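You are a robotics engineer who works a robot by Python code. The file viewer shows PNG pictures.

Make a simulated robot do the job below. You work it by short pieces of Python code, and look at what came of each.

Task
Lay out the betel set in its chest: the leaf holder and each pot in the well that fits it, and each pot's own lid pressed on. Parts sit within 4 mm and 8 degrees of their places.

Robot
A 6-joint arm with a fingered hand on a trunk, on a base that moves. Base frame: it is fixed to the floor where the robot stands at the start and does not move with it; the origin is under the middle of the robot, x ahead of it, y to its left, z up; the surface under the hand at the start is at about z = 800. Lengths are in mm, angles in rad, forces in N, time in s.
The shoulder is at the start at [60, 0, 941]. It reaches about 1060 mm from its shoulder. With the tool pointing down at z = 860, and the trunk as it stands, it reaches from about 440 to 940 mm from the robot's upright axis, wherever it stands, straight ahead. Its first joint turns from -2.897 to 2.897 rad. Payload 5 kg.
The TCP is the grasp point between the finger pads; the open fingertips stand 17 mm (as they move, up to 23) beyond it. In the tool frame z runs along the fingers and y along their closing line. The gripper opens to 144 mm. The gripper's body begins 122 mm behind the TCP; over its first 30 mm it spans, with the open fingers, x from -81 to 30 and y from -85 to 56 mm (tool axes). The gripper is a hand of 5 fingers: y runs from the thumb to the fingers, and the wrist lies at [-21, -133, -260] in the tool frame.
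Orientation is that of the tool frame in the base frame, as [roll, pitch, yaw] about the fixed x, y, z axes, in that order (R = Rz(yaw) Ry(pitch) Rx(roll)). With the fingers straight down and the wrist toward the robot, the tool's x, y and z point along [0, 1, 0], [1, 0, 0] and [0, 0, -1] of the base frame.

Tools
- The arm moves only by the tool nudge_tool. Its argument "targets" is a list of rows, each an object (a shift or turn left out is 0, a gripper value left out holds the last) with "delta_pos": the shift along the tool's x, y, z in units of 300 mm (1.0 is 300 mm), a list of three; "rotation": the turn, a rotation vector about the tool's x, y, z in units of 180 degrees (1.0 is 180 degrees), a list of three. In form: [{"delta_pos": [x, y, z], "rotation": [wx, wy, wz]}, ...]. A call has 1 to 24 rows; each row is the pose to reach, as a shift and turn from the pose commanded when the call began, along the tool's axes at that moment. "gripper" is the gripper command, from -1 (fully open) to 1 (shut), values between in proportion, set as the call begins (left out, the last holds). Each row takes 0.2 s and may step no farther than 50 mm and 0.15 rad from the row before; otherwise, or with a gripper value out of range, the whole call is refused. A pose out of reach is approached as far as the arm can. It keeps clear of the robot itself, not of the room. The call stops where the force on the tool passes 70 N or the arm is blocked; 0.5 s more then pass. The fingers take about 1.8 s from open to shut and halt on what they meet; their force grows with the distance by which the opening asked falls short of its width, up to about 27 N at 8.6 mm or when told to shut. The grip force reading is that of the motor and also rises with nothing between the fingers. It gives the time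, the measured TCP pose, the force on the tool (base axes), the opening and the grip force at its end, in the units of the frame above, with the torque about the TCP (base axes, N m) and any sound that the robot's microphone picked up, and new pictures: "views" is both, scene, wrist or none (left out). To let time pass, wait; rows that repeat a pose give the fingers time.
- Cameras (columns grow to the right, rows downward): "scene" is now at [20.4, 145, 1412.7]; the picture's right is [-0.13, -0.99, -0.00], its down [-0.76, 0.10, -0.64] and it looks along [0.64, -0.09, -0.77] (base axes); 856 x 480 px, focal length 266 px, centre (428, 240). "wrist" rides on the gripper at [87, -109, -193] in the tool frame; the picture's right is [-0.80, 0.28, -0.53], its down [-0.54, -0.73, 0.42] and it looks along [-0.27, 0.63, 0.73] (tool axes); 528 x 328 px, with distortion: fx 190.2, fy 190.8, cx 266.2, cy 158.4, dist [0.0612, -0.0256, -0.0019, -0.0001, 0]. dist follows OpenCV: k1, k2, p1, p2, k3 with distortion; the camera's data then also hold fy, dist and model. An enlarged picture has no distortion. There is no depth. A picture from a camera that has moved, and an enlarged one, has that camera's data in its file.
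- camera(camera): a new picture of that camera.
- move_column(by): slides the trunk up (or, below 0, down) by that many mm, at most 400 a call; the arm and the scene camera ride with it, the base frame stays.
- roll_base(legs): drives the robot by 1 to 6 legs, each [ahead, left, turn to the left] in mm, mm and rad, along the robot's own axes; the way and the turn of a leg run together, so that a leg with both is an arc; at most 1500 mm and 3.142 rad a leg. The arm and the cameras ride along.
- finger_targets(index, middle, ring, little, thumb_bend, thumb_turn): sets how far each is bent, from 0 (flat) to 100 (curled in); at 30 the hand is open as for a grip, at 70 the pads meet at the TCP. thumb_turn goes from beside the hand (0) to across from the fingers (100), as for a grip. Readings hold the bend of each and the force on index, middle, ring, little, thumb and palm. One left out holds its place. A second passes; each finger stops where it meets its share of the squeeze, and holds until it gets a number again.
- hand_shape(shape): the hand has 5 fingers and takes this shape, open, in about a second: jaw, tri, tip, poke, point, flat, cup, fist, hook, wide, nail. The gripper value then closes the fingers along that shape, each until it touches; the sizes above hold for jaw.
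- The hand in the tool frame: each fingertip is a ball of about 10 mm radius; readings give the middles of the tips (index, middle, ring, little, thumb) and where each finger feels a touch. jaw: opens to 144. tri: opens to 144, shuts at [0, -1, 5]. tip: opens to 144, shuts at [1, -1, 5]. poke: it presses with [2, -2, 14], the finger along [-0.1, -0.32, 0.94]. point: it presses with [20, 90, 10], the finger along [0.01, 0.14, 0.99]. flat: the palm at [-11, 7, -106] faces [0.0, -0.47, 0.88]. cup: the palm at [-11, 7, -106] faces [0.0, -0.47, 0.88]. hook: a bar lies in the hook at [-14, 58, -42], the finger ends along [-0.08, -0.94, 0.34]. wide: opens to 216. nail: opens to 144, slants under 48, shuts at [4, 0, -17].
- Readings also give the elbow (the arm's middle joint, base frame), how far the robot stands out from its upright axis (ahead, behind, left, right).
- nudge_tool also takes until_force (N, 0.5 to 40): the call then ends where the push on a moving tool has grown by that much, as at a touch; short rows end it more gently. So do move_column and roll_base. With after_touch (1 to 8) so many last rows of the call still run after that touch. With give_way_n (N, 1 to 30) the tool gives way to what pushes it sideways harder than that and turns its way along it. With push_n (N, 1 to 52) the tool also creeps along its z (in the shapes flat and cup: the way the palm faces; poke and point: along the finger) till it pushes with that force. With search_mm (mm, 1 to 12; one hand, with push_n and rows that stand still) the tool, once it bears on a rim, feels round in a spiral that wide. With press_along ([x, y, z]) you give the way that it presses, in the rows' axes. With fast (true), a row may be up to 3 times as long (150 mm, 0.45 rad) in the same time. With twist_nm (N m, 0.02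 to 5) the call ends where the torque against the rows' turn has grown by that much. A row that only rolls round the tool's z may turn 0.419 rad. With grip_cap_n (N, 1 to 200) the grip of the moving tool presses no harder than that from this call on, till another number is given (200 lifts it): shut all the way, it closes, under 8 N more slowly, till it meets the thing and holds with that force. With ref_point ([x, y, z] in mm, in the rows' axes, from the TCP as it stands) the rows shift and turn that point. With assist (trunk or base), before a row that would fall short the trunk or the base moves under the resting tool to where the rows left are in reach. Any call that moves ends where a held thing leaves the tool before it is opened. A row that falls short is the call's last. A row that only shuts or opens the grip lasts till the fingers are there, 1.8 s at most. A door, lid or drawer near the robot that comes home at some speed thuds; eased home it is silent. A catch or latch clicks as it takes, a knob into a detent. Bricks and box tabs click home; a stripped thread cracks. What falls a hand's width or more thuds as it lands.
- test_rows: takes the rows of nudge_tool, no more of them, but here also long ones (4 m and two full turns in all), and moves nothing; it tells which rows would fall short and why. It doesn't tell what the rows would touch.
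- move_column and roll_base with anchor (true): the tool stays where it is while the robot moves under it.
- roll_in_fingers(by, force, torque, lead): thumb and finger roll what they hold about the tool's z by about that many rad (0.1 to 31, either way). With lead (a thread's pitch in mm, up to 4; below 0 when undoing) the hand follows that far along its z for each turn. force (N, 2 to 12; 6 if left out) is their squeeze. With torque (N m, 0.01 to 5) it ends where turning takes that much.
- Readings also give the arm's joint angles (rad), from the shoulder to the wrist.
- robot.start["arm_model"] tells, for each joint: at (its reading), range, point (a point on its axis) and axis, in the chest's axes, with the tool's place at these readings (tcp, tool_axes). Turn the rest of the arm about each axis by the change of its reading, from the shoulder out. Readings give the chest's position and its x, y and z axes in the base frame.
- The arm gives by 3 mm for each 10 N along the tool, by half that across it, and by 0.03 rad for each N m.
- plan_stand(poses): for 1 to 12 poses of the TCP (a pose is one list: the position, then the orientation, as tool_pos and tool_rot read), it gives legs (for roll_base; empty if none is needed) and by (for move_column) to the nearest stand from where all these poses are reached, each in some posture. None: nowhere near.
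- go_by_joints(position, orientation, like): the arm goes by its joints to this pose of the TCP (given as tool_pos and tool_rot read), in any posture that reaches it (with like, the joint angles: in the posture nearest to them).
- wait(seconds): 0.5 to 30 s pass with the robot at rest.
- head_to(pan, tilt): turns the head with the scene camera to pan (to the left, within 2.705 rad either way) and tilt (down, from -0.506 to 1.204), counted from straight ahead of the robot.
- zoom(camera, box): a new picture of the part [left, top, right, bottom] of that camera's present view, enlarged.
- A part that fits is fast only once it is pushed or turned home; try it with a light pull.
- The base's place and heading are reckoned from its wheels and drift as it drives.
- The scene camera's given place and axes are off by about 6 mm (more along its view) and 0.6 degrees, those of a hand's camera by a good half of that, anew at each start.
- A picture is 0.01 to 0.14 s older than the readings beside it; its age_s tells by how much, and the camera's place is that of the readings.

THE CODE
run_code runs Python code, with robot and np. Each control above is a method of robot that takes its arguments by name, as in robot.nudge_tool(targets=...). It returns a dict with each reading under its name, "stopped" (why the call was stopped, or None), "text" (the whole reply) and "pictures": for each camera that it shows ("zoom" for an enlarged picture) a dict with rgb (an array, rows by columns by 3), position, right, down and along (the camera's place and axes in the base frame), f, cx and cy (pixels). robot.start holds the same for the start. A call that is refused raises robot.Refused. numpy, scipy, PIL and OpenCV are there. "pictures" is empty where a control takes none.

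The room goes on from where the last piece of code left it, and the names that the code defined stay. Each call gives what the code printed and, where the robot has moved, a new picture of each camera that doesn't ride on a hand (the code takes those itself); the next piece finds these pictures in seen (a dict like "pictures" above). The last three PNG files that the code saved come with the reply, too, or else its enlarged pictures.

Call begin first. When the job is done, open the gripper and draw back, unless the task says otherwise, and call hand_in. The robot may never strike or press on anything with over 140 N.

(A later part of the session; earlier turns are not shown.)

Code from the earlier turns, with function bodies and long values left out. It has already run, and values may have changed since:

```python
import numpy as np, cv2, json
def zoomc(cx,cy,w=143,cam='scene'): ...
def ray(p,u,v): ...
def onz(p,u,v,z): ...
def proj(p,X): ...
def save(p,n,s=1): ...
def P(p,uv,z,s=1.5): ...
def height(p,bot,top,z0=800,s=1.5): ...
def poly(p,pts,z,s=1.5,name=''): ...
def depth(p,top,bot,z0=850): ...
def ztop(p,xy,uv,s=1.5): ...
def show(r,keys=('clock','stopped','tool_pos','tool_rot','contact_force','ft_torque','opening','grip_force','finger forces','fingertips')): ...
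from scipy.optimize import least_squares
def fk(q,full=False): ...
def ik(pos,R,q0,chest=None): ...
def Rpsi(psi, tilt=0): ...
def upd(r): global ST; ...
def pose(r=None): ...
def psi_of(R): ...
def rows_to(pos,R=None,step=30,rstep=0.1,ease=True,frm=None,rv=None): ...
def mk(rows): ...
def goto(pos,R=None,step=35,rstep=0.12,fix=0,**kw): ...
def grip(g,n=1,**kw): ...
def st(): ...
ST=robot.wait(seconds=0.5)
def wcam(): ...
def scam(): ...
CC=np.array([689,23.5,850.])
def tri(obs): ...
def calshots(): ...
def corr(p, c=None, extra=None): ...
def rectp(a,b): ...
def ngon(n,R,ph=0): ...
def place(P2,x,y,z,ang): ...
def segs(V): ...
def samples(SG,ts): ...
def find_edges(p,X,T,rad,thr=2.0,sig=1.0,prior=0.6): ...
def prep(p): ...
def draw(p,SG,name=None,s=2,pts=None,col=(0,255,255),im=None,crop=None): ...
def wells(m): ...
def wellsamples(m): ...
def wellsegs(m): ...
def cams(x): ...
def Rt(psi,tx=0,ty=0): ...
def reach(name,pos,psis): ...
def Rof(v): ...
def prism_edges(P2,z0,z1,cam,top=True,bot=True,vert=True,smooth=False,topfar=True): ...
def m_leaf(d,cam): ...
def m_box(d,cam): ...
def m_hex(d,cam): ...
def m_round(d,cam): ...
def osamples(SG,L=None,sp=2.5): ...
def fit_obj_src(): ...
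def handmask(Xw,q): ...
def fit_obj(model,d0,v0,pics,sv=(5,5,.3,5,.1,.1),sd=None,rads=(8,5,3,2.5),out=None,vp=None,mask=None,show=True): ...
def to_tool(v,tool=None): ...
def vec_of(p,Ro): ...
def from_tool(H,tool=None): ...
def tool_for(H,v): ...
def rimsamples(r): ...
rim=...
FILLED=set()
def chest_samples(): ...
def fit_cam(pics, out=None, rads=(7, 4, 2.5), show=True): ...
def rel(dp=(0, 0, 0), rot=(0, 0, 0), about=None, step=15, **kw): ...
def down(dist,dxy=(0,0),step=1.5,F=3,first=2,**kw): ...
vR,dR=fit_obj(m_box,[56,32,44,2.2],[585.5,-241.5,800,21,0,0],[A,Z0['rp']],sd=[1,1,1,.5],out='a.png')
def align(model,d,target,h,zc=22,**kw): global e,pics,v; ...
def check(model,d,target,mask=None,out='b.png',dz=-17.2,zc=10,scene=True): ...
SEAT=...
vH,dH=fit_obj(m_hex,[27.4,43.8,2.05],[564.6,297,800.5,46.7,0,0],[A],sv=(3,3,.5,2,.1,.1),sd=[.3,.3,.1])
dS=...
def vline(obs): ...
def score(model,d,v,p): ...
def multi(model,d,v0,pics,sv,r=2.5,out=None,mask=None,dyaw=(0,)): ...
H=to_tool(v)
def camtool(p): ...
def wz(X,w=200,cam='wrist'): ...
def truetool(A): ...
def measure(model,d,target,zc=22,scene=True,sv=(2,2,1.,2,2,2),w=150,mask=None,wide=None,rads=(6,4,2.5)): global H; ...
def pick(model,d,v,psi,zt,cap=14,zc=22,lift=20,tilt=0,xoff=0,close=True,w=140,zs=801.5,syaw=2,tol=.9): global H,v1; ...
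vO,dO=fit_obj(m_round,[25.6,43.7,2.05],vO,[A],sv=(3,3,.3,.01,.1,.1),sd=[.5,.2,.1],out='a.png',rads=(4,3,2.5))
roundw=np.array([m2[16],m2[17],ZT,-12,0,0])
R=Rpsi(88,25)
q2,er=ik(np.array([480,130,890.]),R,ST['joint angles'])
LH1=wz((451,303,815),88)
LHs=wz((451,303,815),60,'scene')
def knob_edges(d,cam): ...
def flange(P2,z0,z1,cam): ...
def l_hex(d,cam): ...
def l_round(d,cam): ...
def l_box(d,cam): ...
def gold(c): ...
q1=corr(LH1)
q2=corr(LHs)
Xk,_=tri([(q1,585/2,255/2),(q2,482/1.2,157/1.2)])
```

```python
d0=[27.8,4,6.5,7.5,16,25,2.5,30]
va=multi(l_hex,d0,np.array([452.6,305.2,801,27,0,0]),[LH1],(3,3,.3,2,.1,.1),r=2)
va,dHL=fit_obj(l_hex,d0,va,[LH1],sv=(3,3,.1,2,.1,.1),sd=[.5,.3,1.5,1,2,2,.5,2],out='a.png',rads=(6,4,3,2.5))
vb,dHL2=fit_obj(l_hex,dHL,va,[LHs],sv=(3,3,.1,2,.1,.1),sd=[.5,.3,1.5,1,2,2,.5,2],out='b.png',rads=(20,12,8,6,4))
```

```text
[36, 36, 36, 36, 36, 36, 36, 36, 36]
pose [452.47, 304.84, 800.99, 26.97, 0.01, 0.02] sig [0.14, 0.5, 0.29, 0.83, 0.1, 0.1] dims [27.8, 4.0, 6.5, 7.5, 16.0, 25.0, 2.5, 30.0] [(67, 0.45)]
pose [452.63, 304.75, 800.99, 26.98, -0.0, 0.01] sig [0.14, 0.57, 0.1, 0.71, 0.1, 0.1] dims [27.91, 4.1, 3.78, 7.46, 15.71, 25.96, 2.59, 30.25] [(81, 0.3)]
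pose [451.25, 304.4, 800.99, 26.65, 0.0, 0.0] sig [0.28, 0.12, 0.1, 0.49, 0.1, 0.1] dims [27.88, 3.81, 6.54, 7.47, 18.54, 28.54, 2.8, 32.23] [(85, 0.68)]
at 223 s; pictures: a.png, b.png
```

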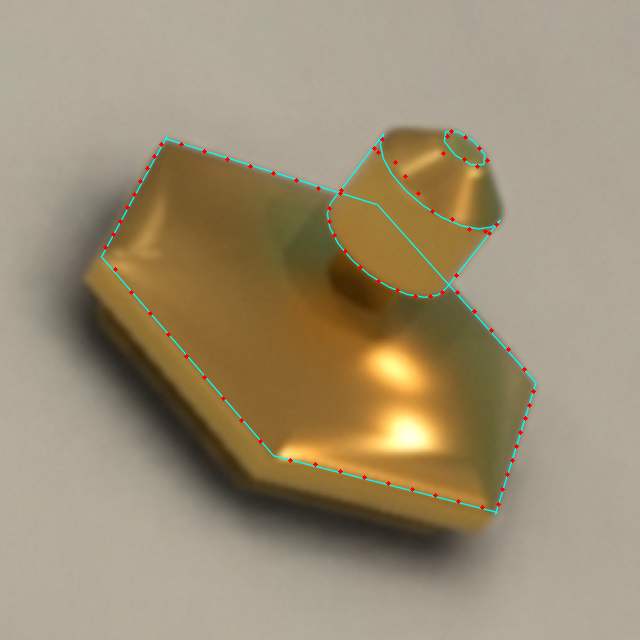

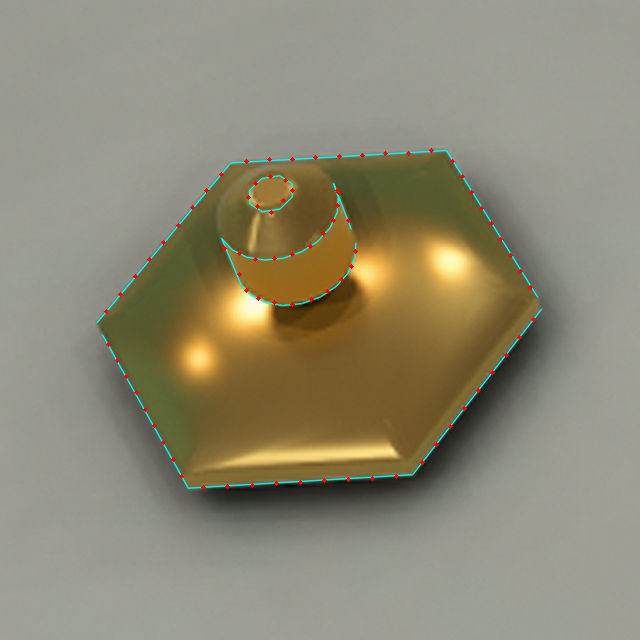

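```python
KN=[7.5,18.3,28.4,2.65,32.5]
dHL=np.array([27.85,3.5,6.5]+KN)
VIEWS=[]
def potshots(scene=False):
    g=[wz((620,45,875),170),wz((690,80,875),170),wz(CC,330)];VIEWS.append(g)
    if scene: VIEWS.append([wz(CC,143,'scene'),wz((650,60,875),100,'scene')])
goto((520,60,990),Rpsi(60))
for psi,pos,sc in [(70,(690,-50,1000),True),(10,(620,-50,1000),False),(-50,(600,30,990),False),(-100,(590,110,980),False)]:
    r=goto(pos,Rpsi(psi));st();potshots(sc)
POT={k:np.array(SEAT[k]) for k in SEAT}
PD={'rect':(m_box,dR),'sq':(m_box,dS),'hex':(m_hex,dH),'round':(m_round,dO)}
def rimpolys(k):
    d=PD[k][1]
    if k in('rect','sq'): return rectp(d[0],d[1]),rectp(d[0]-2*d[3],d[1]-2*d[3]),d[2]
    if k=='hex': return ngon(6,d[0]),ngon(6,d[0]-d[2]/.866),d[1]
    return ngon(32,d[0]),ngon(32,d[0]-d[2]),d[1]
RIM={k:np.r_[POT[k][:2],POT[k][2]+rimpolys(k)[2],POT[k][3]] for k in POT}
def potsamples(k,r):
    o,i,h=rimpolys(k);SG=segs(place(o,*r))+segs(place(i,*r))
    return samples(SG,[.5] if k=='round' else np.linspace(.15,.85,6 if k!='hex' else 4))
KS=['rect','sq','hex','round']
def allsamples(xr):
    X,T=rimsamples(rim);n0=len(X)
    for j,k in enumerate(KS):
        a,b=potsamples(k,xr[4*j:4*j+4]);X=np.r_[X,a];T=np.r_[T,b]
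    return X,T,np.arange(len(X))>=n0
xr0=np.concatenate([RIM[k] for k in KS]);NV=len(VIEWS);sg=np.r_[[.003]*3,[1.]*3]
xv=np.r_[xr0,np.concatenate([fit_cam(g) for g in VIEWS])]
for rad in (4,3,2):
    X,T,kind=allsamples(xv[:16]);E=[]
    for j,g in enumerate(VIEWS):
        for p_ in g:
            q=corr(p_,extra=xv[16+6*j:22+6*j]);e_,n,ok,prof=find_edges(q,X,T,rad,thr=1.5,sig=.8,prior=1.5)
            ends=prof[:,[0,-1]];red=ends[...,0]>1.3*ends[...,1]
            good=np.where(kind,gold(prof).any(1),red.any(1)&(ends[...,0]>1.3*ends[...,2]).all(1))
            if q['f']<450: good&=~kind
            E.append((p_,j,e_,n,ok&good&handmask(X,q)))
    def fv(xv):
        X,T,kind=allsamples(xv[:16]);res=[(xv[:16]-xr0)/3,(xv[16:].reshape(-1,6)/sg).ravel()]
        for p_,j,e_,n,ok in E:
            d=((proj(corr(p_,extra=xv[16+6*j:22+6*j]),X[ok])-e_[ok])*n[ok]).sum(1)/.6;res.append(np.sign(d)*np.sqrt(np.log1p(d*d))*.6)
        return np.concatenate(res)
    s=least_squares(fv,xv,x_scale=np.r_[np.ones(16),np.tile(sg,NV)],max_nfev=20);xv=s.x
print(np.round(xv[:16].reshape(4,4),2).tolist());print((xv[:16]-xr0).reshape(4,4));print(np.round(xv[16:].reshape(-1,6)*[1e3,1e3,1e3,1,1,1],1))
X,T,kind=allsamples(xv[:16])
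print([(int(ok.sum()),round(float(np.median(np.abs(((proj(corr(p_,extra=xv[16+6*j:22+6*j]),X[ok])-e_[ok])*n[ok]).sum(1)))),2)) for p_,j,e_,n,ok in E])
RIM={k:xv[4*j:4*j+4].copy() for j,k in enumerate(KS)}
SG=sum([segs(place(rimpolys(k)[0],*RIM[k]))+segs(place(rimpolys(k)[1],*RIM[k])) for k in KS],[])
draw(corr(VIEWS[4][1],extra=xv[16+24:22+24]),SG,'a.png',2);draw(corr(VIEWS[1][1],extra=xv[22:28]),SG,'b.png',1.5);
```

```text
t 227.3 p [ 691.2  -49.5 1000.6] psi 69.74 z [0.002, 0.003, -1.0] F [0.1, -0.6, 0.5] T [0.01, 0.01, 0.01] open 42.0 gf 0.0 ff [0.0, 0.1, 0.0, 0.0, 0.0, 0.0] stop None
t 230.5 p [ 619.6  -50.8 1000.7] psi 10.15 z [0.001, -0.004, -1.0] F [-0.8, -0.5, -0.2] T [0.04, -0.02, 0.02] open 42.0 gf 0.1 ff [0.0, 0.0, 0.0, 0.1, 0.0, 0.0] stop None
t 233.7 p [601.2  31.7 990.3] psi -50.01 z [0.003, 0.0, -1.0] F [-0.2, -0.4, 0.0] T [-0.02, -0.02, 0.02] open 42.0 gf 0.0 ff [0.0, 0.1, 0.0, 0.0, 0.1, 0.1] stop None
t 236.3 p [588.6 110.3 979.8] psi -99.85 z [-0.001, -0.0, -1.0] F [0.0, 0.0, 0.0] T [-0.02, 0.02, 0.0] open 42.0 gf 0.0 ff [0.0, 0.1, 0.0, 0.0, 0.0, 0.0] stop None
cam extra [0.79, 2.8, -1.1, -0.81, 0.07, 0.23] [(60, 0.2), (58, 0.19), (81, 0.19)]
cam extra [-0.89, 0.92, 0.31, 0.95, 0.28, -0.39] [(80, 0.17), (70, 0.24)]
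cam extra [-0.31, -2.6, -0.78, 0.97, 0.94, 0.86] [(59, 0.18), (42, 0.33), (68, 0.23)]
cam extra [-1.37, -0.68, -1.06, -0.38, -0.17, 0.91] [(31, 0.11), (41, 0.08), (71, 0.16)]
cam extra [0.69, -0.05, -1.18, -0.43, 1.31, -0.09] [(18, 0.13), (34, 0.11), (78, 0.11)]
[[637.7, 6.53, 879.53, 118.04], [669.31, 118.39, 879.51, 117.75], [707.4, 41.61, 879.47, 27.95], [599.04, 83.36, 879.66, -12.09]]
[[-0.6  0.1  0.7 -0.4]
 [-0.7  0.   0.3 -0.1]
 [-0.3  0.1  0.4 -0. ]
 [-0.3 -0.1  0.1 -0. ]]
[[-0.6  1.7 -1.9 -1.2  0.4  0.4]
 [-1.7  0.6 -0.3  1.1  0.3 -0.6]
 [-1.5 -2.7 -0.8  1.   1.2  0.9]
 [-2.6 -2.5 -1.7 -0.6  0.1  0.8]
 [ 0.2 -2.3 -0.5 -0.7  1.3 -0.1]]
[(252, 0.27), (250, 0.3), (83, 0.2), (285, 0.18), (279, 0.21), (246, 0.28), (231, 0.38), (74, 0.23), (216, 0.23), (210, 0.28), (70, 0.13), (217, 0.26), (233, 0.24), (79, 0.19)]
at 236 s; pictures: scene, a.png, b.png
```

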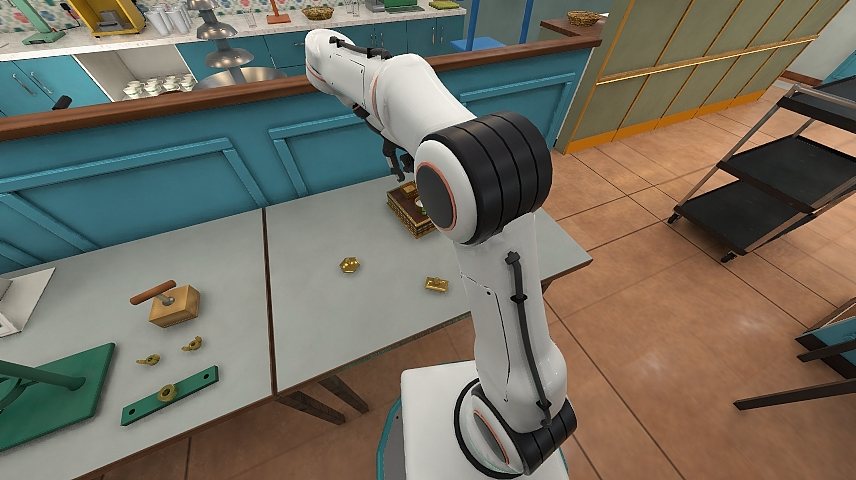

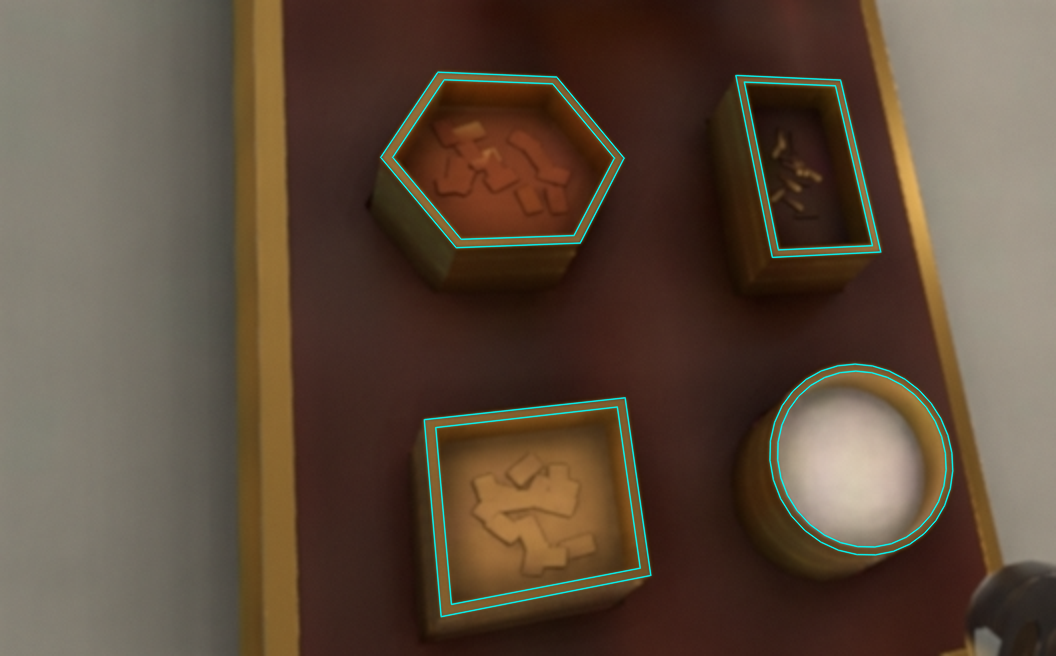

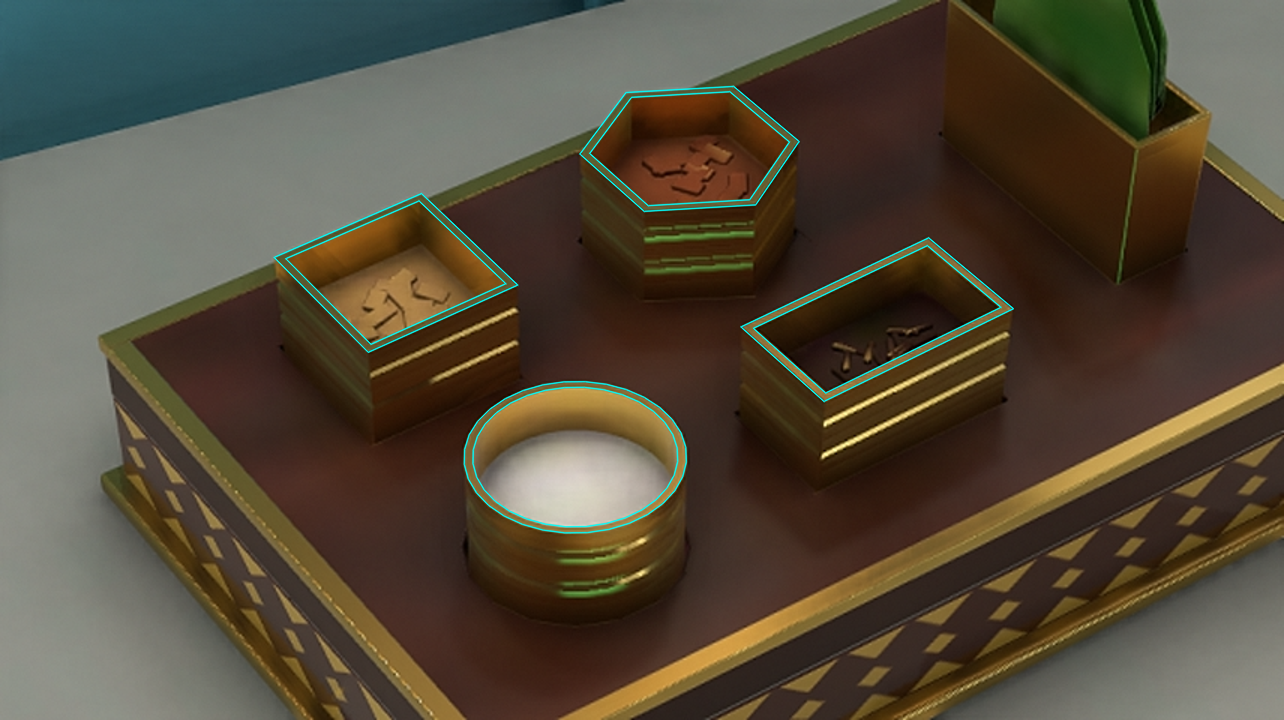

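```python
LIDDED={}
HELD=None
def ref_samples():
    X,T=rimsamples(rim);kind=[0]*len(X)
    for k in KS:
        if k in LIDDED: continue
        a,b=potsamples(k,RIM[k]);X=np.r_[X,a];T=np.r_[T,b];kind+=[1]*len(a)
    return X,T,np.array(kind)
def notbehind(X,q,balls):
    o=q['position'];D=X-o;dist=np.linalg.norm(D,axis=1);D=D/dist[:,None];ok=np.ones(len(X),bool)
    for c,r in balls:
        C=np.array(c)-o;s=D@C;ok&=~((np.linalg.norm(C-D*s[:,None],axis=1)<r)&(s<dist+r))
    return ok
def behind_lid(X,q,v,k):
    # points hidden by (or within 2.5 mm of) a lid at pose v
    o=q['position'];ok=np.ones(len(X),bool);P2=rimpolys(k)[0];R=Rof(v)
    for h in (0,6.5):
        z=v[2]+h;t=(z-o[2])/(X[:,2]-o[2]);Y=((o+(X-o)*t[:,None])-np.r_[v[:2],z])@R
        cont=P2.astype(np.float32)
        ok&=np.array([cv2.pointPolygonTest(cont,(float(y[0]),float(y[1])),True)<(-2.5 if h else -0.5) for y in Y])
    return ok&notbehind(X,q,[(v[:3]+[0,0,24],13)])
def fit_cam(pics,out=None,rads=(6,3.5,2),show=True):
    X,T,kind=ref_samples();sg=np.r_[[.003]*3,[1.]*3]
    ex=np.zeros(6) if pics[0]['cam']=='wrist' else EXS.copy();ex0=ex.copy()
    for it,rad in enumerate(rads):
        E=[]
        for p in pics:
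            q=corr(p,extra=ex);front=((X-q['position'])@q['along'])>30
            e,n,ok,prof=find_edges(q,np.where(front[:,None],X,q['position']+q['along']*100+q['right']*1000),T,rad,thr=1.5,sig=.8,prior=1.2)
            ends=prof[:,[0,-1]];red=ends[...,0]>1.3*ends[...,1]
            good=np.where(kind==1,gold(prof).any(1)&(q['f']>450)&(it>0),red.any(1)&(ends[...,0]>1.3*ends[...,2]).all(1))
            ok=ok&good&front&handmask(X,q)
            for k,vv in list(LIDDED.items())+([(HELD,from_tool(H))] if HELD else []): ok&=behind_lid(X,q,vv,k)
            E.append((e,n,ok))
        def f(ex):
            res=[(ex-ex0)/sg]
            for p,(e,n,ok) in zip(pics,E):
                if ok.any():
                    d=((proj(corr(p,extra=ex),X[ok])-e[ok])*n[ok]).sum(1)/max(.6,rad/3);res.append(np.sign(d)*np.sqrt(np.log1p(d*d))*.6)
            return np.concatenate(res)
        s=least_squares(f,ex,x_scale=sg);ex=s.x
    for p in pics: p['extra']=ex
    if show: print('cam extra',np.round(ex*[1e3,1e3,1e3,1,1,1],2).tolist(),[(int(ok.sum()),round(float(np.median(np.abs(((proj(corr(p,extra=ex),X[ok])-e[ok])*n[ok]).sum(1)))),2)) for p,(e,n,ok) in zip(pics,E) if ok.any()])
    if out: draw(corr(pics[0],extra=ex),sum([segs(place(rimpolys(k)[0],*RIM[k])) for k in KS],[]),out,2 if pics[0]['cam']=='wrist' else 1.5,pts=E[0][0][E[0][2]])
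    return ex
EXS=np.array([-.0008,.0003,.0003,.4,.25,-.1])
goto((520,200,960),Rpsi(-20))
goto((452,304.6,900),Rpsi(57),gripper=0.5)
goto((452,304.6,865),Rpsi(57),step=20);st();print(ST['fingertips'])
A=wz((452,304.6,815),110)
vHL=multi(l_hex,dHL,np.array([452,304.6,801.2,26.8,0,0]),[A],(3,3,.2,2,.1,.1),r=2,out='b.png')
pick(l_hex,dHL,vHL,57,830,zc=14,w=110,zs=801.2,close=False,tol=.6)
save(wz((452,304.6,820),80,'scene'),'a.png',1.2)
```

```text
t 244.9 p [451.2 304.5 865.4] psi 56.96 z [0.003, 0.005, -1.0] F [-0.1, 0.1, -1.1] T [-0.05, -0.03, 0.01] open 35.2 gf 0.0 ff [0.0, 0.0, 0.0, 0.1, 0.0, 0.1] stop None
[[0.3, 27.4, 6.0], [-11.0, -5.6, -67.0], [-34.9, -9.8, -78.8], [-51.1, -11.9, -88.1], [0.3, -29.1, 2.9]]
[41, 41, 41, 22, 21, 19, 18, 16, 14]
pose [453.87, 301.13, 801.13, 27.04, -0.02, 0.02] sig [0.13, 0.11, 0.2, 0.6, 0.1, 0.1] dims [27.85, 3.5, 6.5, 7.5, 18.3, 28.4, 2.65, 32.5] [(62, 0.47)]
pose [451.57, 301.04, 801.1, 26.62, -0.03, 0.0] sig [0.14, 0.11, 0.2, 0.69, 0.1, 0.1] dims [27.85, 3.5, 6.5, 7.5, 18.3, 28.4, 2.65, 32.5] [(67, 0.64)]
offset [-1.5 -0.5 -8.5]
pose [452.57, 301.65, 801.15, 26.75, -0.03, 0.02] sig [0.14, 0.11, 0.19, 0.57, 0.1, 0.1] dims [27.85, 3.5, 6.5, 7.5, 18.3, 28.4, 2.65, 32.5] [(62, 0.49)]
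offset [ 0.6  0.8 -2.3]
pose [452.85, 301.6, 801.14, 26.63, -0.03, 0.02] sig [0.14, 0.11, 0.2, 0.6, 0.1, 0.1] dims [27.85, 3.5, 6.5, 7.5, 18.3, 28.4, 2.65, 32.5] [(61, 0.45)]
offset [0.3 0.3 0.5]
t 247.7 p [453.8 302.  830.3] psi 57.14 z [0.0, 0.002, -1.0] F [0.2, -0.5, 0.7] T [-0.02, -0.03, 0.01] open 35.2 gf 0.0 ff [0.1, 0.0, 0.1, 0.0, 0.0, 0.1] stop None
at 248 s; pictures: scene, b.png, c.png, a.png
```

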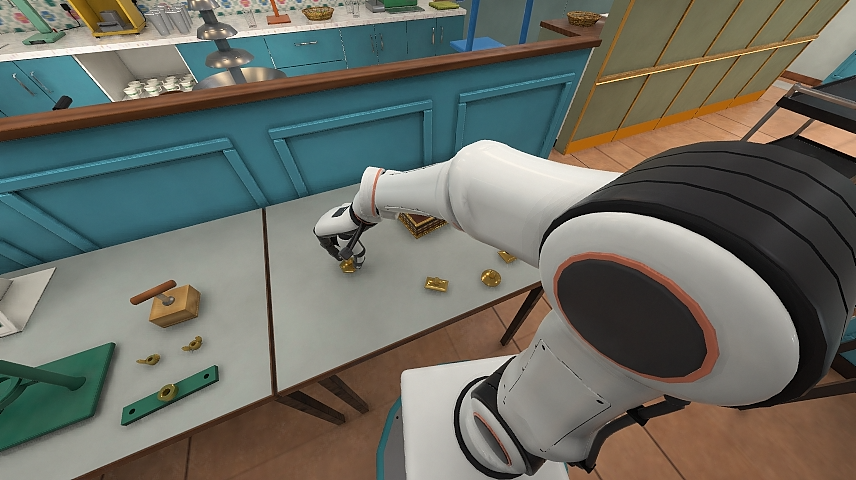

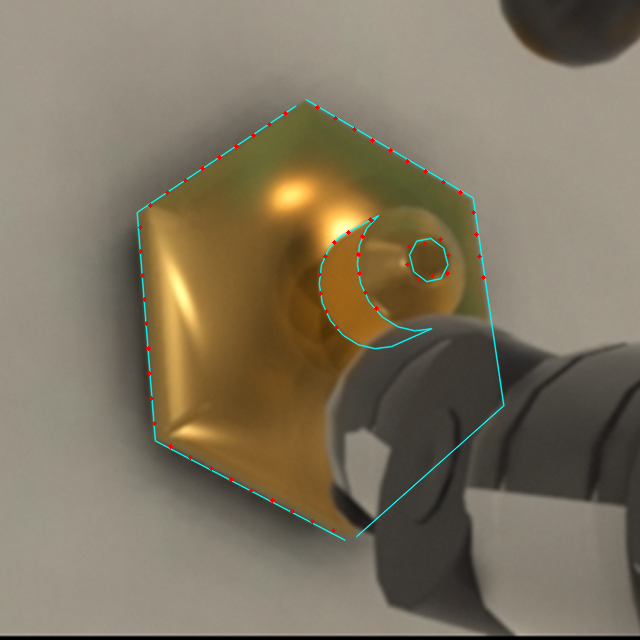

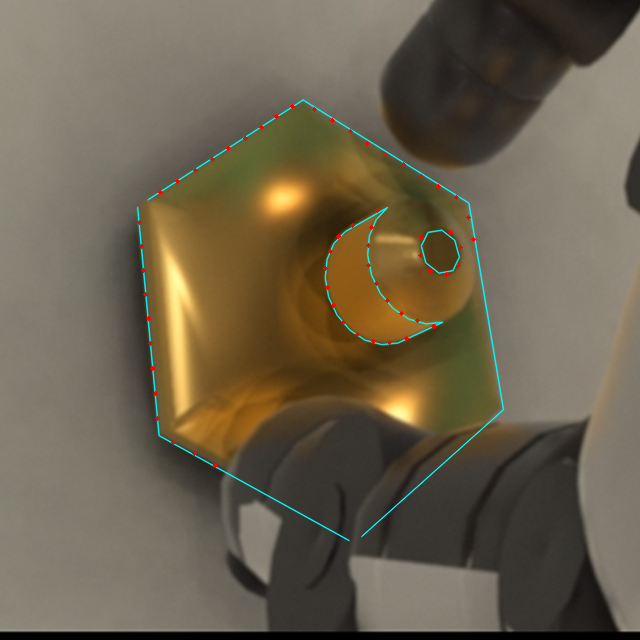

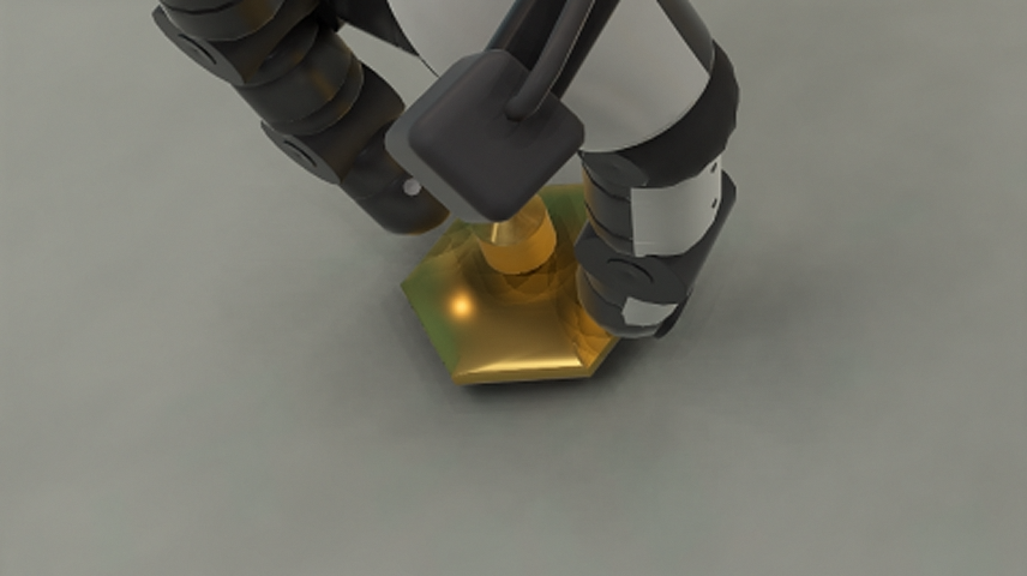

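```python
def lidgrip(model,d,cap=10,syaw=8):
    global H
    grip(1,grip_cap_n=3);grip(1,n=3);st();print(ST['fingertips'])
    grip(1,n=3,grip_cap_n=cap);st();print(ST['fingertips'],ST.get('touch'))
    rel((0,0,22),step=8);st()
    A=wz(from_tool(H)[:3]+[0,0,14],110)
    v2=multi(model,d,from_tool(H,A['tool']),[A],sv=(2,2,.5,syaw,5,5),r=2,out='a.png');H=to_tool(v2,A['tool']);print('H',H[0])
    return A
A=lidgrip(l_hex,dHL)
save(wz(from_tool(H)[:3]+[0,0,14],80,'scene'),'b.png',1.2)
```

```text
t 250.2 p [453.7 302.  830.6] psi 57.14 z [0.001, 0.003, -1.0] F [0.3, 0.6, 0.6] T [-0.05, 0.0, 0.0] open 7.7 gf 3.0 ff [3.8, 0.0, 0.0, 0.1, 3.8, 0.0] stop None
[[2.3, 14.1, 6.1], [-12.2, -5.5, -74.6], [-35.1, -9.1, -86.3], [-51.4, -10.1, -93.6], [-0.2, -18.0, 5.5]]
t 251.2 p [453.7 302.  830.5] psi 57.14 z [0.001, 0.003, -1.0] F [-0.3, -0.4, -0.3] T [0.01, -0.06, 0.01] open 6.6 gf 10.0 ff [10.0, 0.0, 0.1, 0.0, 9.7, 0.0] stop None
[[1.6, 12.8, 6.1], [-12.1, -3.2, -81.6], [-35.4, -7.2, -92.7], [-53.6, -7.8, -100.1], [0.0, -18.1, 3.8]] [[0.9, 6.7, 5.9], None, None, None, [1.2, -9.8, 3.8]]
t 252.6 p [452.8 301.6 852.5] psi 57.14 z [0.001, 0.003, -1.0] F [0.8, 0.0, -1.3] T [0.05, 0.0, 0.0] open 6.6 gf 10.3 ff [9.7, 0.1, 0.0, 0.0, 9.8, 0.0] stop None
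[32, 32, 32, 17, 17, 16, 13, 11, 10]
pose [450.12, 298.73, 823.59, 26.72, -1.88, 0.81] sig [0.3, 0.19, 0.45, 0.65, 0.51, 0.6] dims [27.85, 3.5, 6.5, 7.5, 18.3, 28.4, 2.65, 32.5] [(43, 0.19)]
H [-0.2 -3.4 28.5]
at 253 s; pictures: scene, a.png, b.png
```

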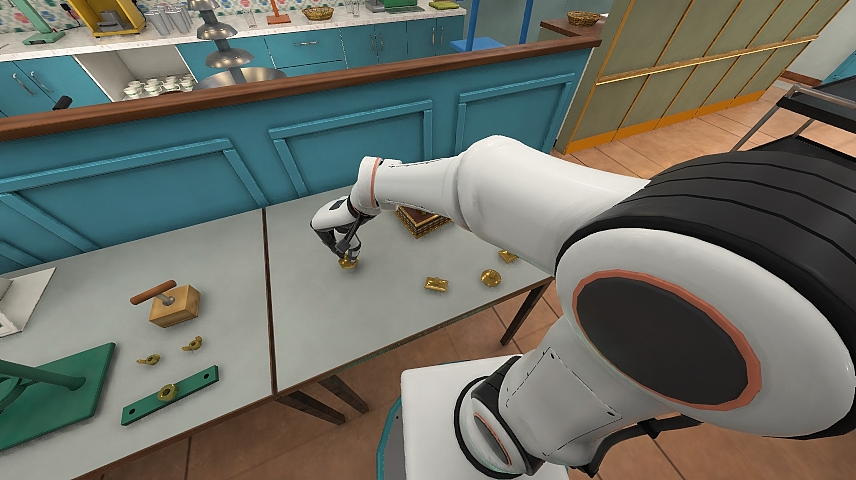

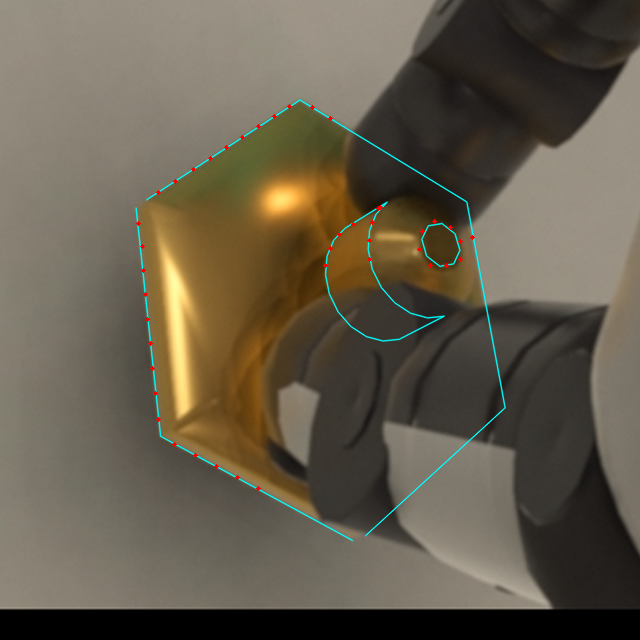

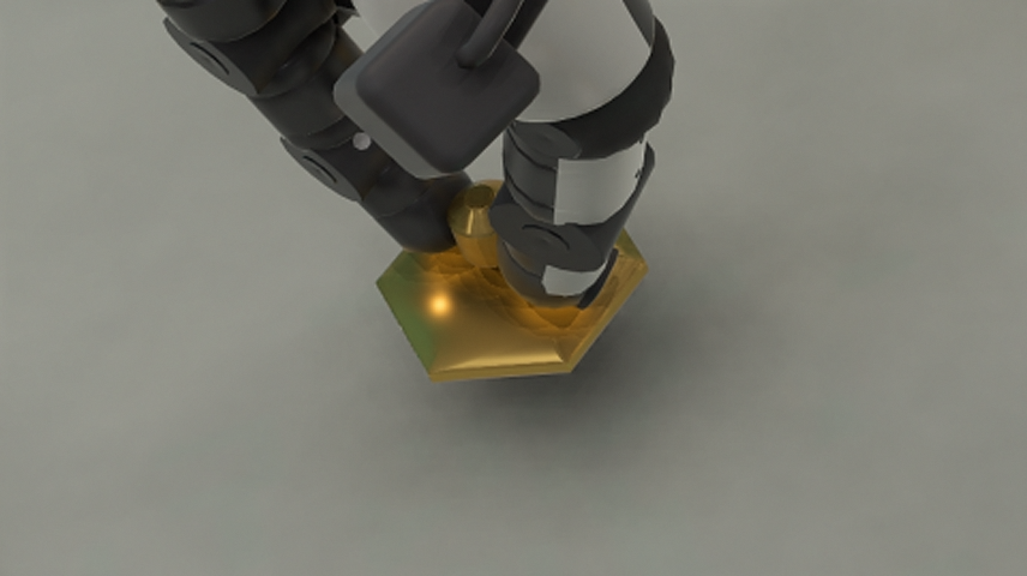

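```python
def tgt(k,add=0): r=RIM[k];return np.array([r[0],r[1],r[2],r[3]+add,0,0])
HELD='hex';TG=tgt('hex')
p,R=pose();goto((p[0],p[1],970),R,step=25)
t,R=tool_for(H,TG+[0,0,55,0,0,0]);print(t,psi_of(R))
goto(t,R,step=30,rstep=.1);st()
t,R=tool_for(H,TG+[0,0,10,0,0,0]);goto(t,R,step=15,until_force=3);st()
def measure(model,d,target,zc=14,scene=True,sv=(2,2,.7,3,3,3),w=110,ws=100,mask=None,wide=None,rads=(7,5,3,2.5)):
    global H
    c=from_tool(H)[:3]+[0,0,zc]
    A=wz(c,w);B=wz(CC,330);B2=wz((650,60,878) if wide is None else wide,180);fit_cam([B,B2,A]);pics=[A]
    if scene:
        C=wz(c,ws,'scene');D=wz(CC,143,'scene');fit_cam([D,C]);pics.append(C)
    v,_=fit_obj(model,d,from_tool(H,truetool(A)),pics,sv=sv,out='b.png',mask=mask,rads=rads)
    H=to_tool(v,truetool(A))
    e=v-target;e[3]=(e[3]+180)%360-180;print('ERR',np.round(e,2).tolist(),'H',np.round(H[0],2).tolist())
    return v,e,pics
v,e,pics=measure(l_hex,dHL,TG)
save(pics[1],'a.png',1.5)
```

```text
[708.7  43.6 963.1] 58.35854062446231
t 259.2 p [708.2  43.6 961.8] psi 57.98 z [0.012, 0.032, -0.999] F [0.6, 0.4, -0.6] T [0.01, 0.01, 0.0] open 6.6 gf 9.7 ff [9.7, 0.1, 0.0, 0.0, 9.6, 0.0] stop None
t 261.4 p [707.4  44.1 918.6] psi 58.48 z [0.007, 0.039, -0.999] F [-0.4, -1.2, -0.7] T [-0.05, -0.01, 0.0] open 6.6 gf 10.3 ff [9.7, 0.1, 0.1, 0.0, 9.7, 0.0] stop None
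cam extra [0.05, -1.06, -1.26, 1.16, 0.54, 0.27] [(50, 0.14), (166, 0.27), (26, 0.46)]
cam extra [-1.71, 0.06, -0.09, 0.94, 0.25, -0.74] [(259, 0.15), (198, 0.2)]
pose [705.36, 44.35, 890.18, 27.89, 0.25, 0.52] sig [0.19, 0.14, 0.21, 0.54, 0.43, 0.44] dims [27.85, 3.5, 6.5, 7.5, 18.3, 28.4, 2.65, 32.5] [(42, 0.22), (67, 0.42)]
ERR [-2.04, 2.74, 10.71, -0.07, 0.25, 0.52] H [-0.04, -3.46, 28.39]
at 261 s; pictures: scene, b.png, a.png
```

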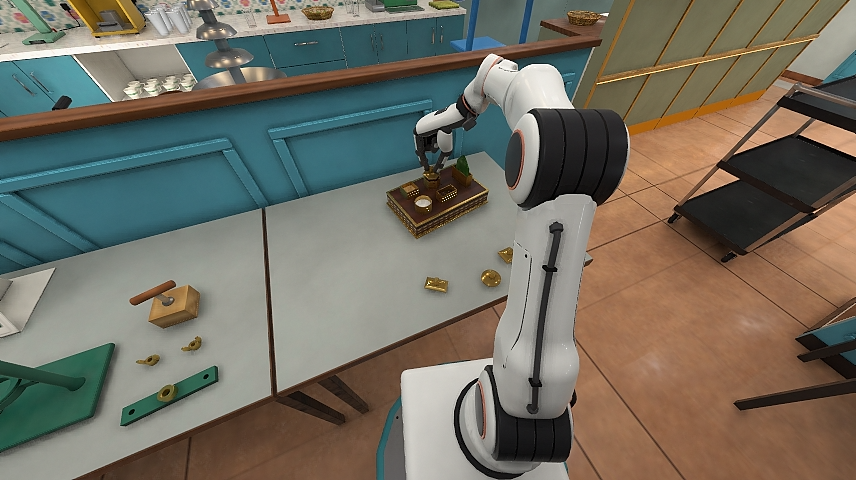

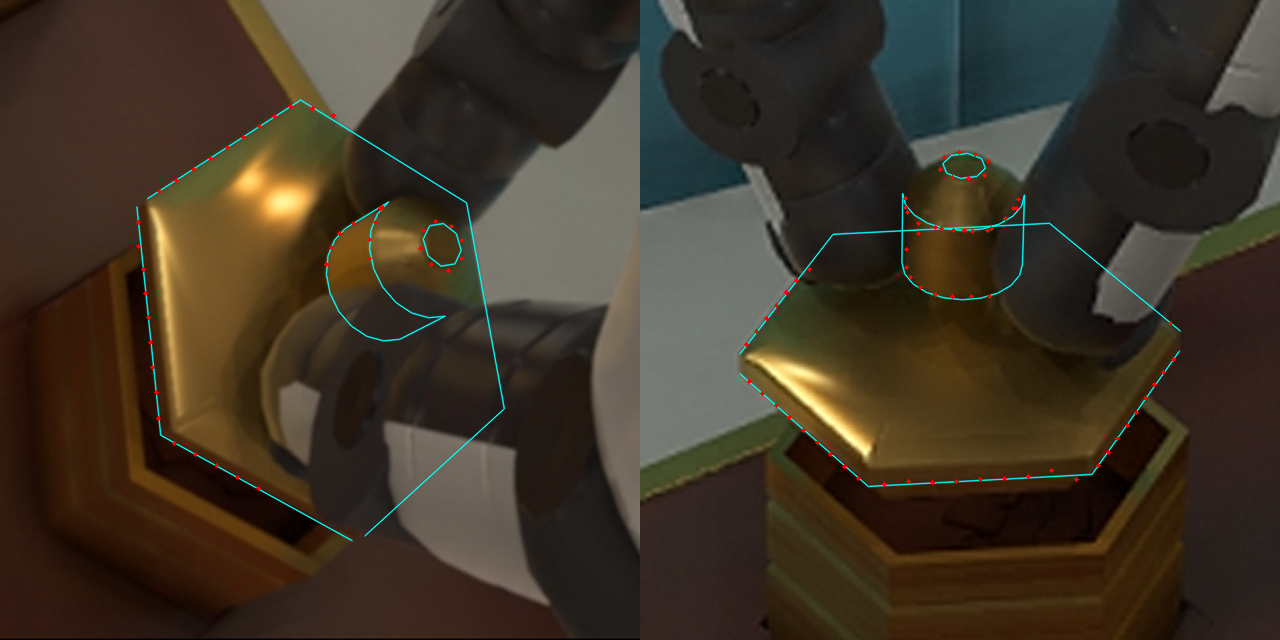

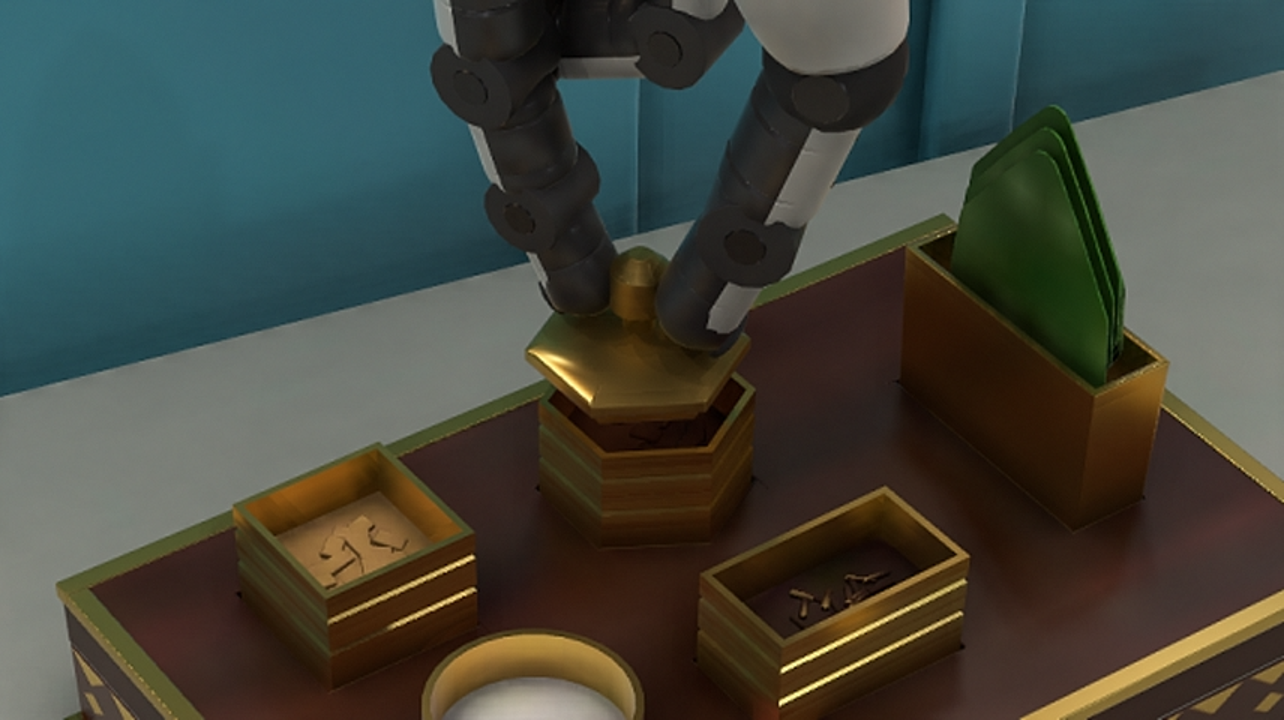

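```python
align(l_hex,dHL,TG,3.5,zc=14)
if np.hypot(e[0],e[1])>0.7: align(l_hex,dHL,TG,2.5,zc=14)
```

```text
t 262.3 p [709.2  41.9 910.9] psi 58.55 z [0.015, 0.038, -0.999] F [0.4, -0.2, -1.4] T [0.0, 0.03, 0.01] open 6.6 gf 10.0 ff [9.6, 0.1, 0.1, 0.0, 9.8, 0.0] stop None
cam extra [-0.32, -1.74, -1.62, -0.22, 1.07, -0.73] [(49, 0.09), (155, 0.24), (10, 0.16)]
cam extra [-1.65, 0.06, -0.05, 0.93, 0.21, -0.78] [(247, 0.16), (194, 0.18)]
pose [707.61, 41.45, 883.32, 27.88, -0.27, -0.26] sig [0.18, 0.13, 0.21, 0.53, 0.4, 0.39] dims [27.85, 3.5, 6.5, 7.5, 18.3, 28.4, 2.65, 32.5] [(43, 0.23), (67, 0.41)]
ERR [0.21, -0.17, 3.85, -0.07, -0.27, -0.26] H [-0.16, -3.41, 28.44]
at 262 s; pictures: scene, b.png
```

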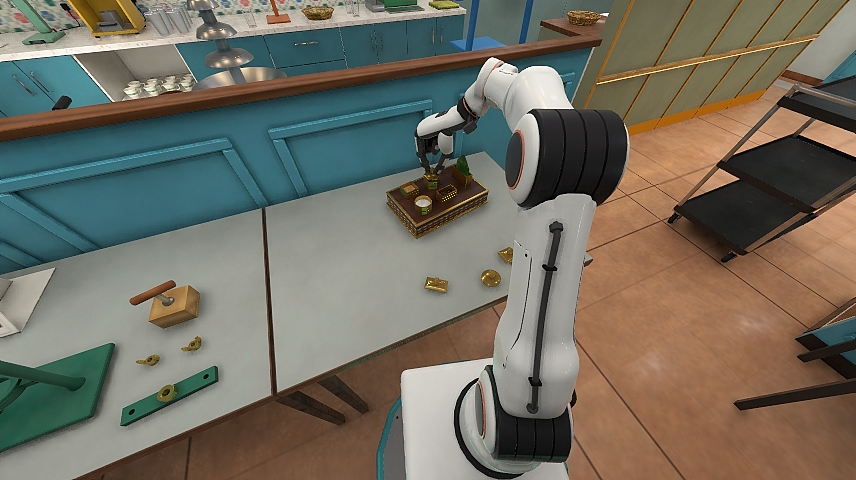

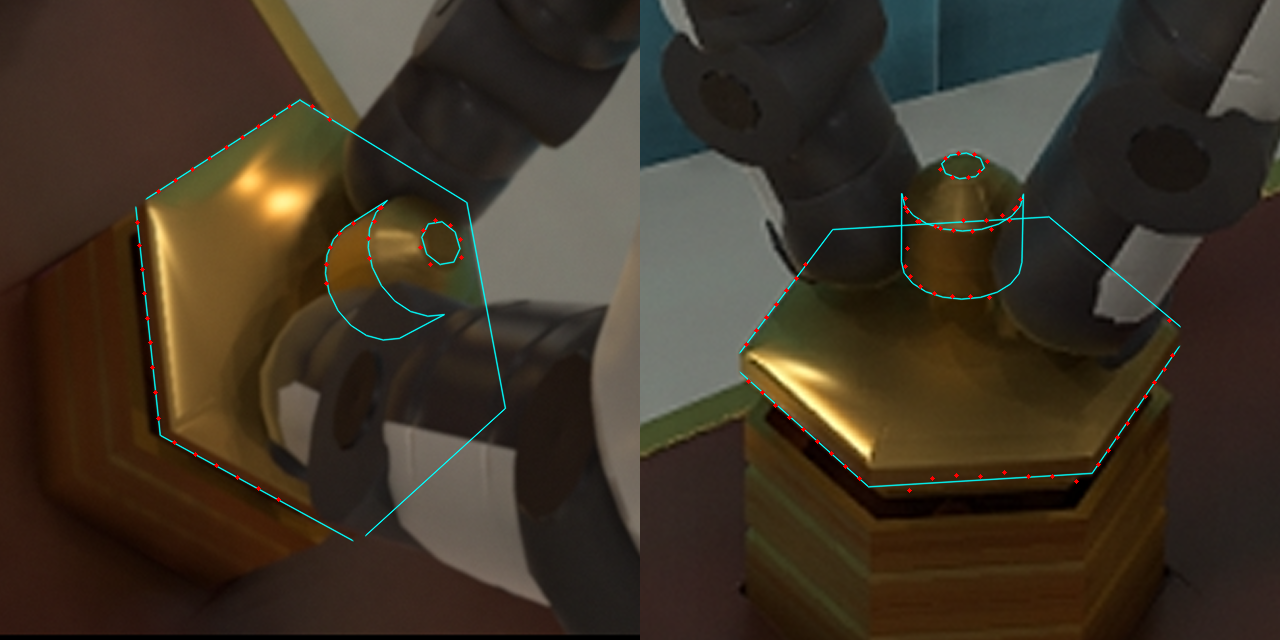

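```python
r=down(11,(-e[0]*.5,-e[1]*.5),step=.6,F=2.5);st();print([k for k in r if k not in robot.start], r.get('sound'))
v,e,pics=measure(l_hex,dHL,TG)
```

```text
t 266.0 p [710.   41.7 904.5] psi 58.67 z [0.016, 0.036, -0.999] F [-0.4, -0.5, 1.2] T [-0.01, -0.02, 0.04] open 6.6 gf 10.3 ff [10.0, 0.1, 0.0, 0.0, 9.9, 0.0] stop stopped in row 16: the force on the tool changed by as much as was asked; the commanded pose now lies on the row's line, as far along as the tool got
['touch', "joints allow a turn about the tool's z of", 'stopped in row 16'] None
cam extra [-0.47, -1.08, -0.57, -0.85, 0.82, -1.13] [(48, 0.08), (147, 0.22), (8, 0.21)]
cam extra [-1.86, 0.01, -0.14, 0.92, 0.18, -0.76] [(231, 0.17), (186, 0.18)]
pose [709.14, 42.19, 876.06, 27.51, -0.16, -0.19] sig [0.25, 0.16, 0.23, 0.64, 0.44, 0.43] dims [27.85, 3.5, 6.5, 7.5, 18.3, 28.4, 2.65, 32.5] [(34, 0.28), (64, 0.65)]
ERR [1.74, 0.57, -3.41, -0.44, -0.16, -0.19] H [-0.92, -2.08, 28.88]
at 266 s; pictures: scene, b.png
```

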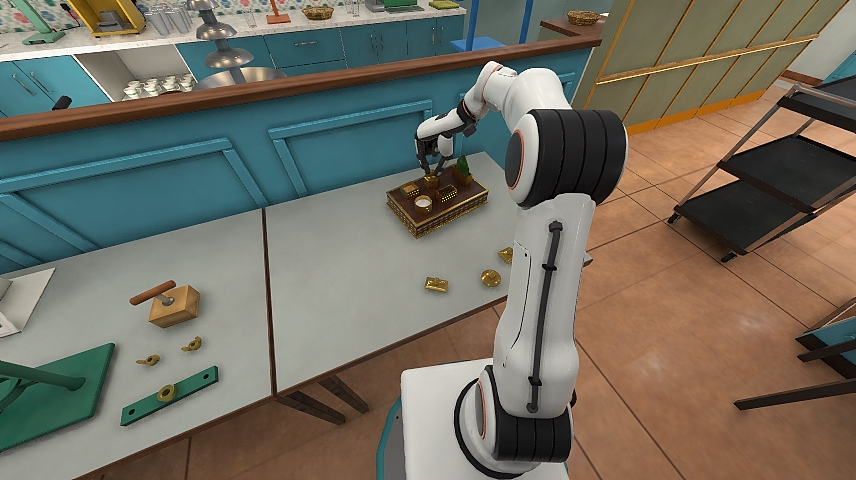

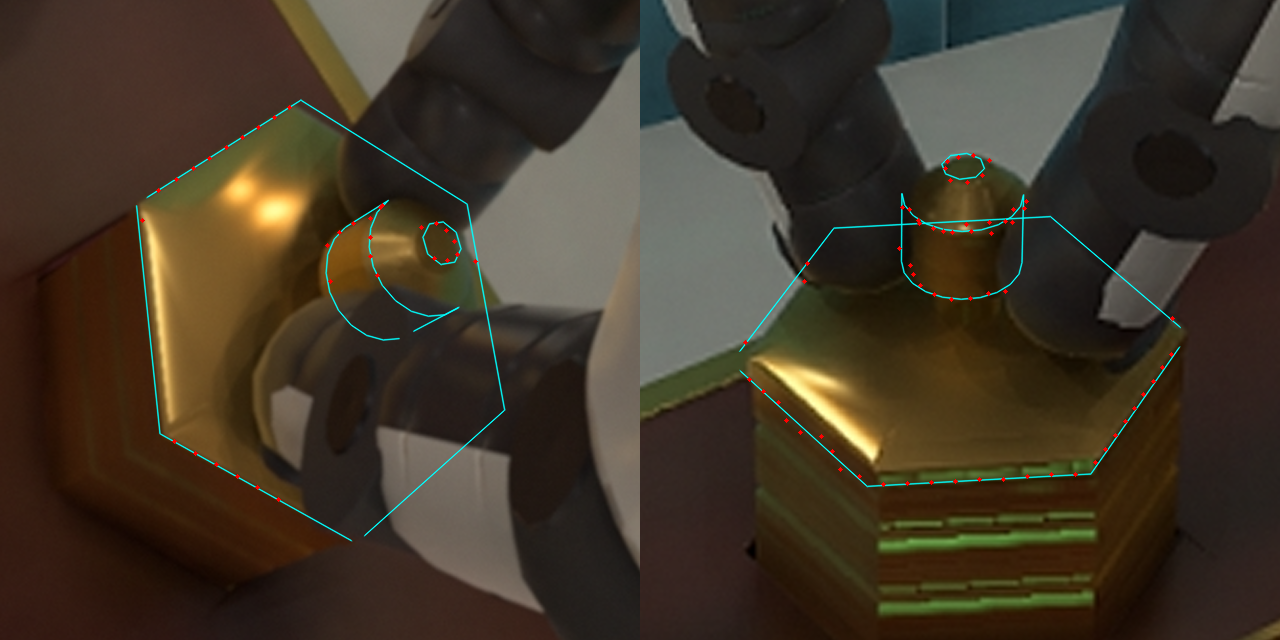

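```python
def push(F,n=8,**kw):
    p,R=pose()
    r=upd(robot.nudge_tool(targets=[{'delta_pos':[0,0,0]}]*n,push_n=F,press_along=(R.T@np.array([0,0,-1.])).tolist(),**kw))
    st();ex={k:r[k] for k in r if k not in robot.start and k not in('touch',"joints allow a turn about the tool's z of")};print(ex)
    return r
grip(1,n=3,grip_cap_n=18);st()
r=push(8);print(r['text'][-500:])
r=push(16)
```

```text
t 266.7 p [709.9  41.6 904.2] psi 58.49 z [0.015, 0.04, -0.999] F [-0.6, -0.8, -1.1] T [-0.04, -0.02, 0.03] open 7.4 gf 18.2 ff [17.9, 0.0, 0.0, 0.0, 17.9, 0.0] stop None
t 268.5 p [710.1  42.  904.5] psi 58.50 z [0.018, 0.039, -0.999] F [-0.4, -0.9, 7.4] T [0.02, 0.02, 0.01] open 7.4 gf 18.1 ff [19.6, 0.0, 0.0, 0.0, 19.4, 0.0] stop None
{'mean force': [-0.38, -0.02, 6.03]}
-100.1], [0.0, -17.5, 4.3]]
touch: [[0.7, 5.5, 5.4], -, -, -, [0.7, -8.6, 5.2]]
joint angles: [0.155, 0.471, 0.0, 1.388, 0.356, 1.3, -1.817]
elbow: [252.7, -30.8, 1238.5]
joints allow a turn about the tool's z of: [0.873, -0.873]
trunk travel left (down, up): [-350.0, 240.0]
robot x, y, heading: [-1.1, 0.9, -0.002]
stands out: [800.0, 319.0, 319.0, 319.0]
chest position: [1.6, -0.4, 941.1]
chest axes: [[1.0, 0.0, -0.001], [0.0, 1.0, -0.0003], [0.001, 0.0003, 1.0]]
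head pan, tilt: [-0.133, 0.874]
t 270.3 p [710.4  42.1 904.3] psi 58.34 z [0.022, 0.035, -0.999] F [-1.4, 0.7, 16.1] T [0.01, 0.04, -0.01] open 7.3 gf 17.8 ff [24.1, 0.0, 0.0, 0.0, 22.7, 0.0] stop None
{'mean force': [-1.1, -0.16, 14.52], 'heard': 'snap'}
at 270 s; pictures: scene
```

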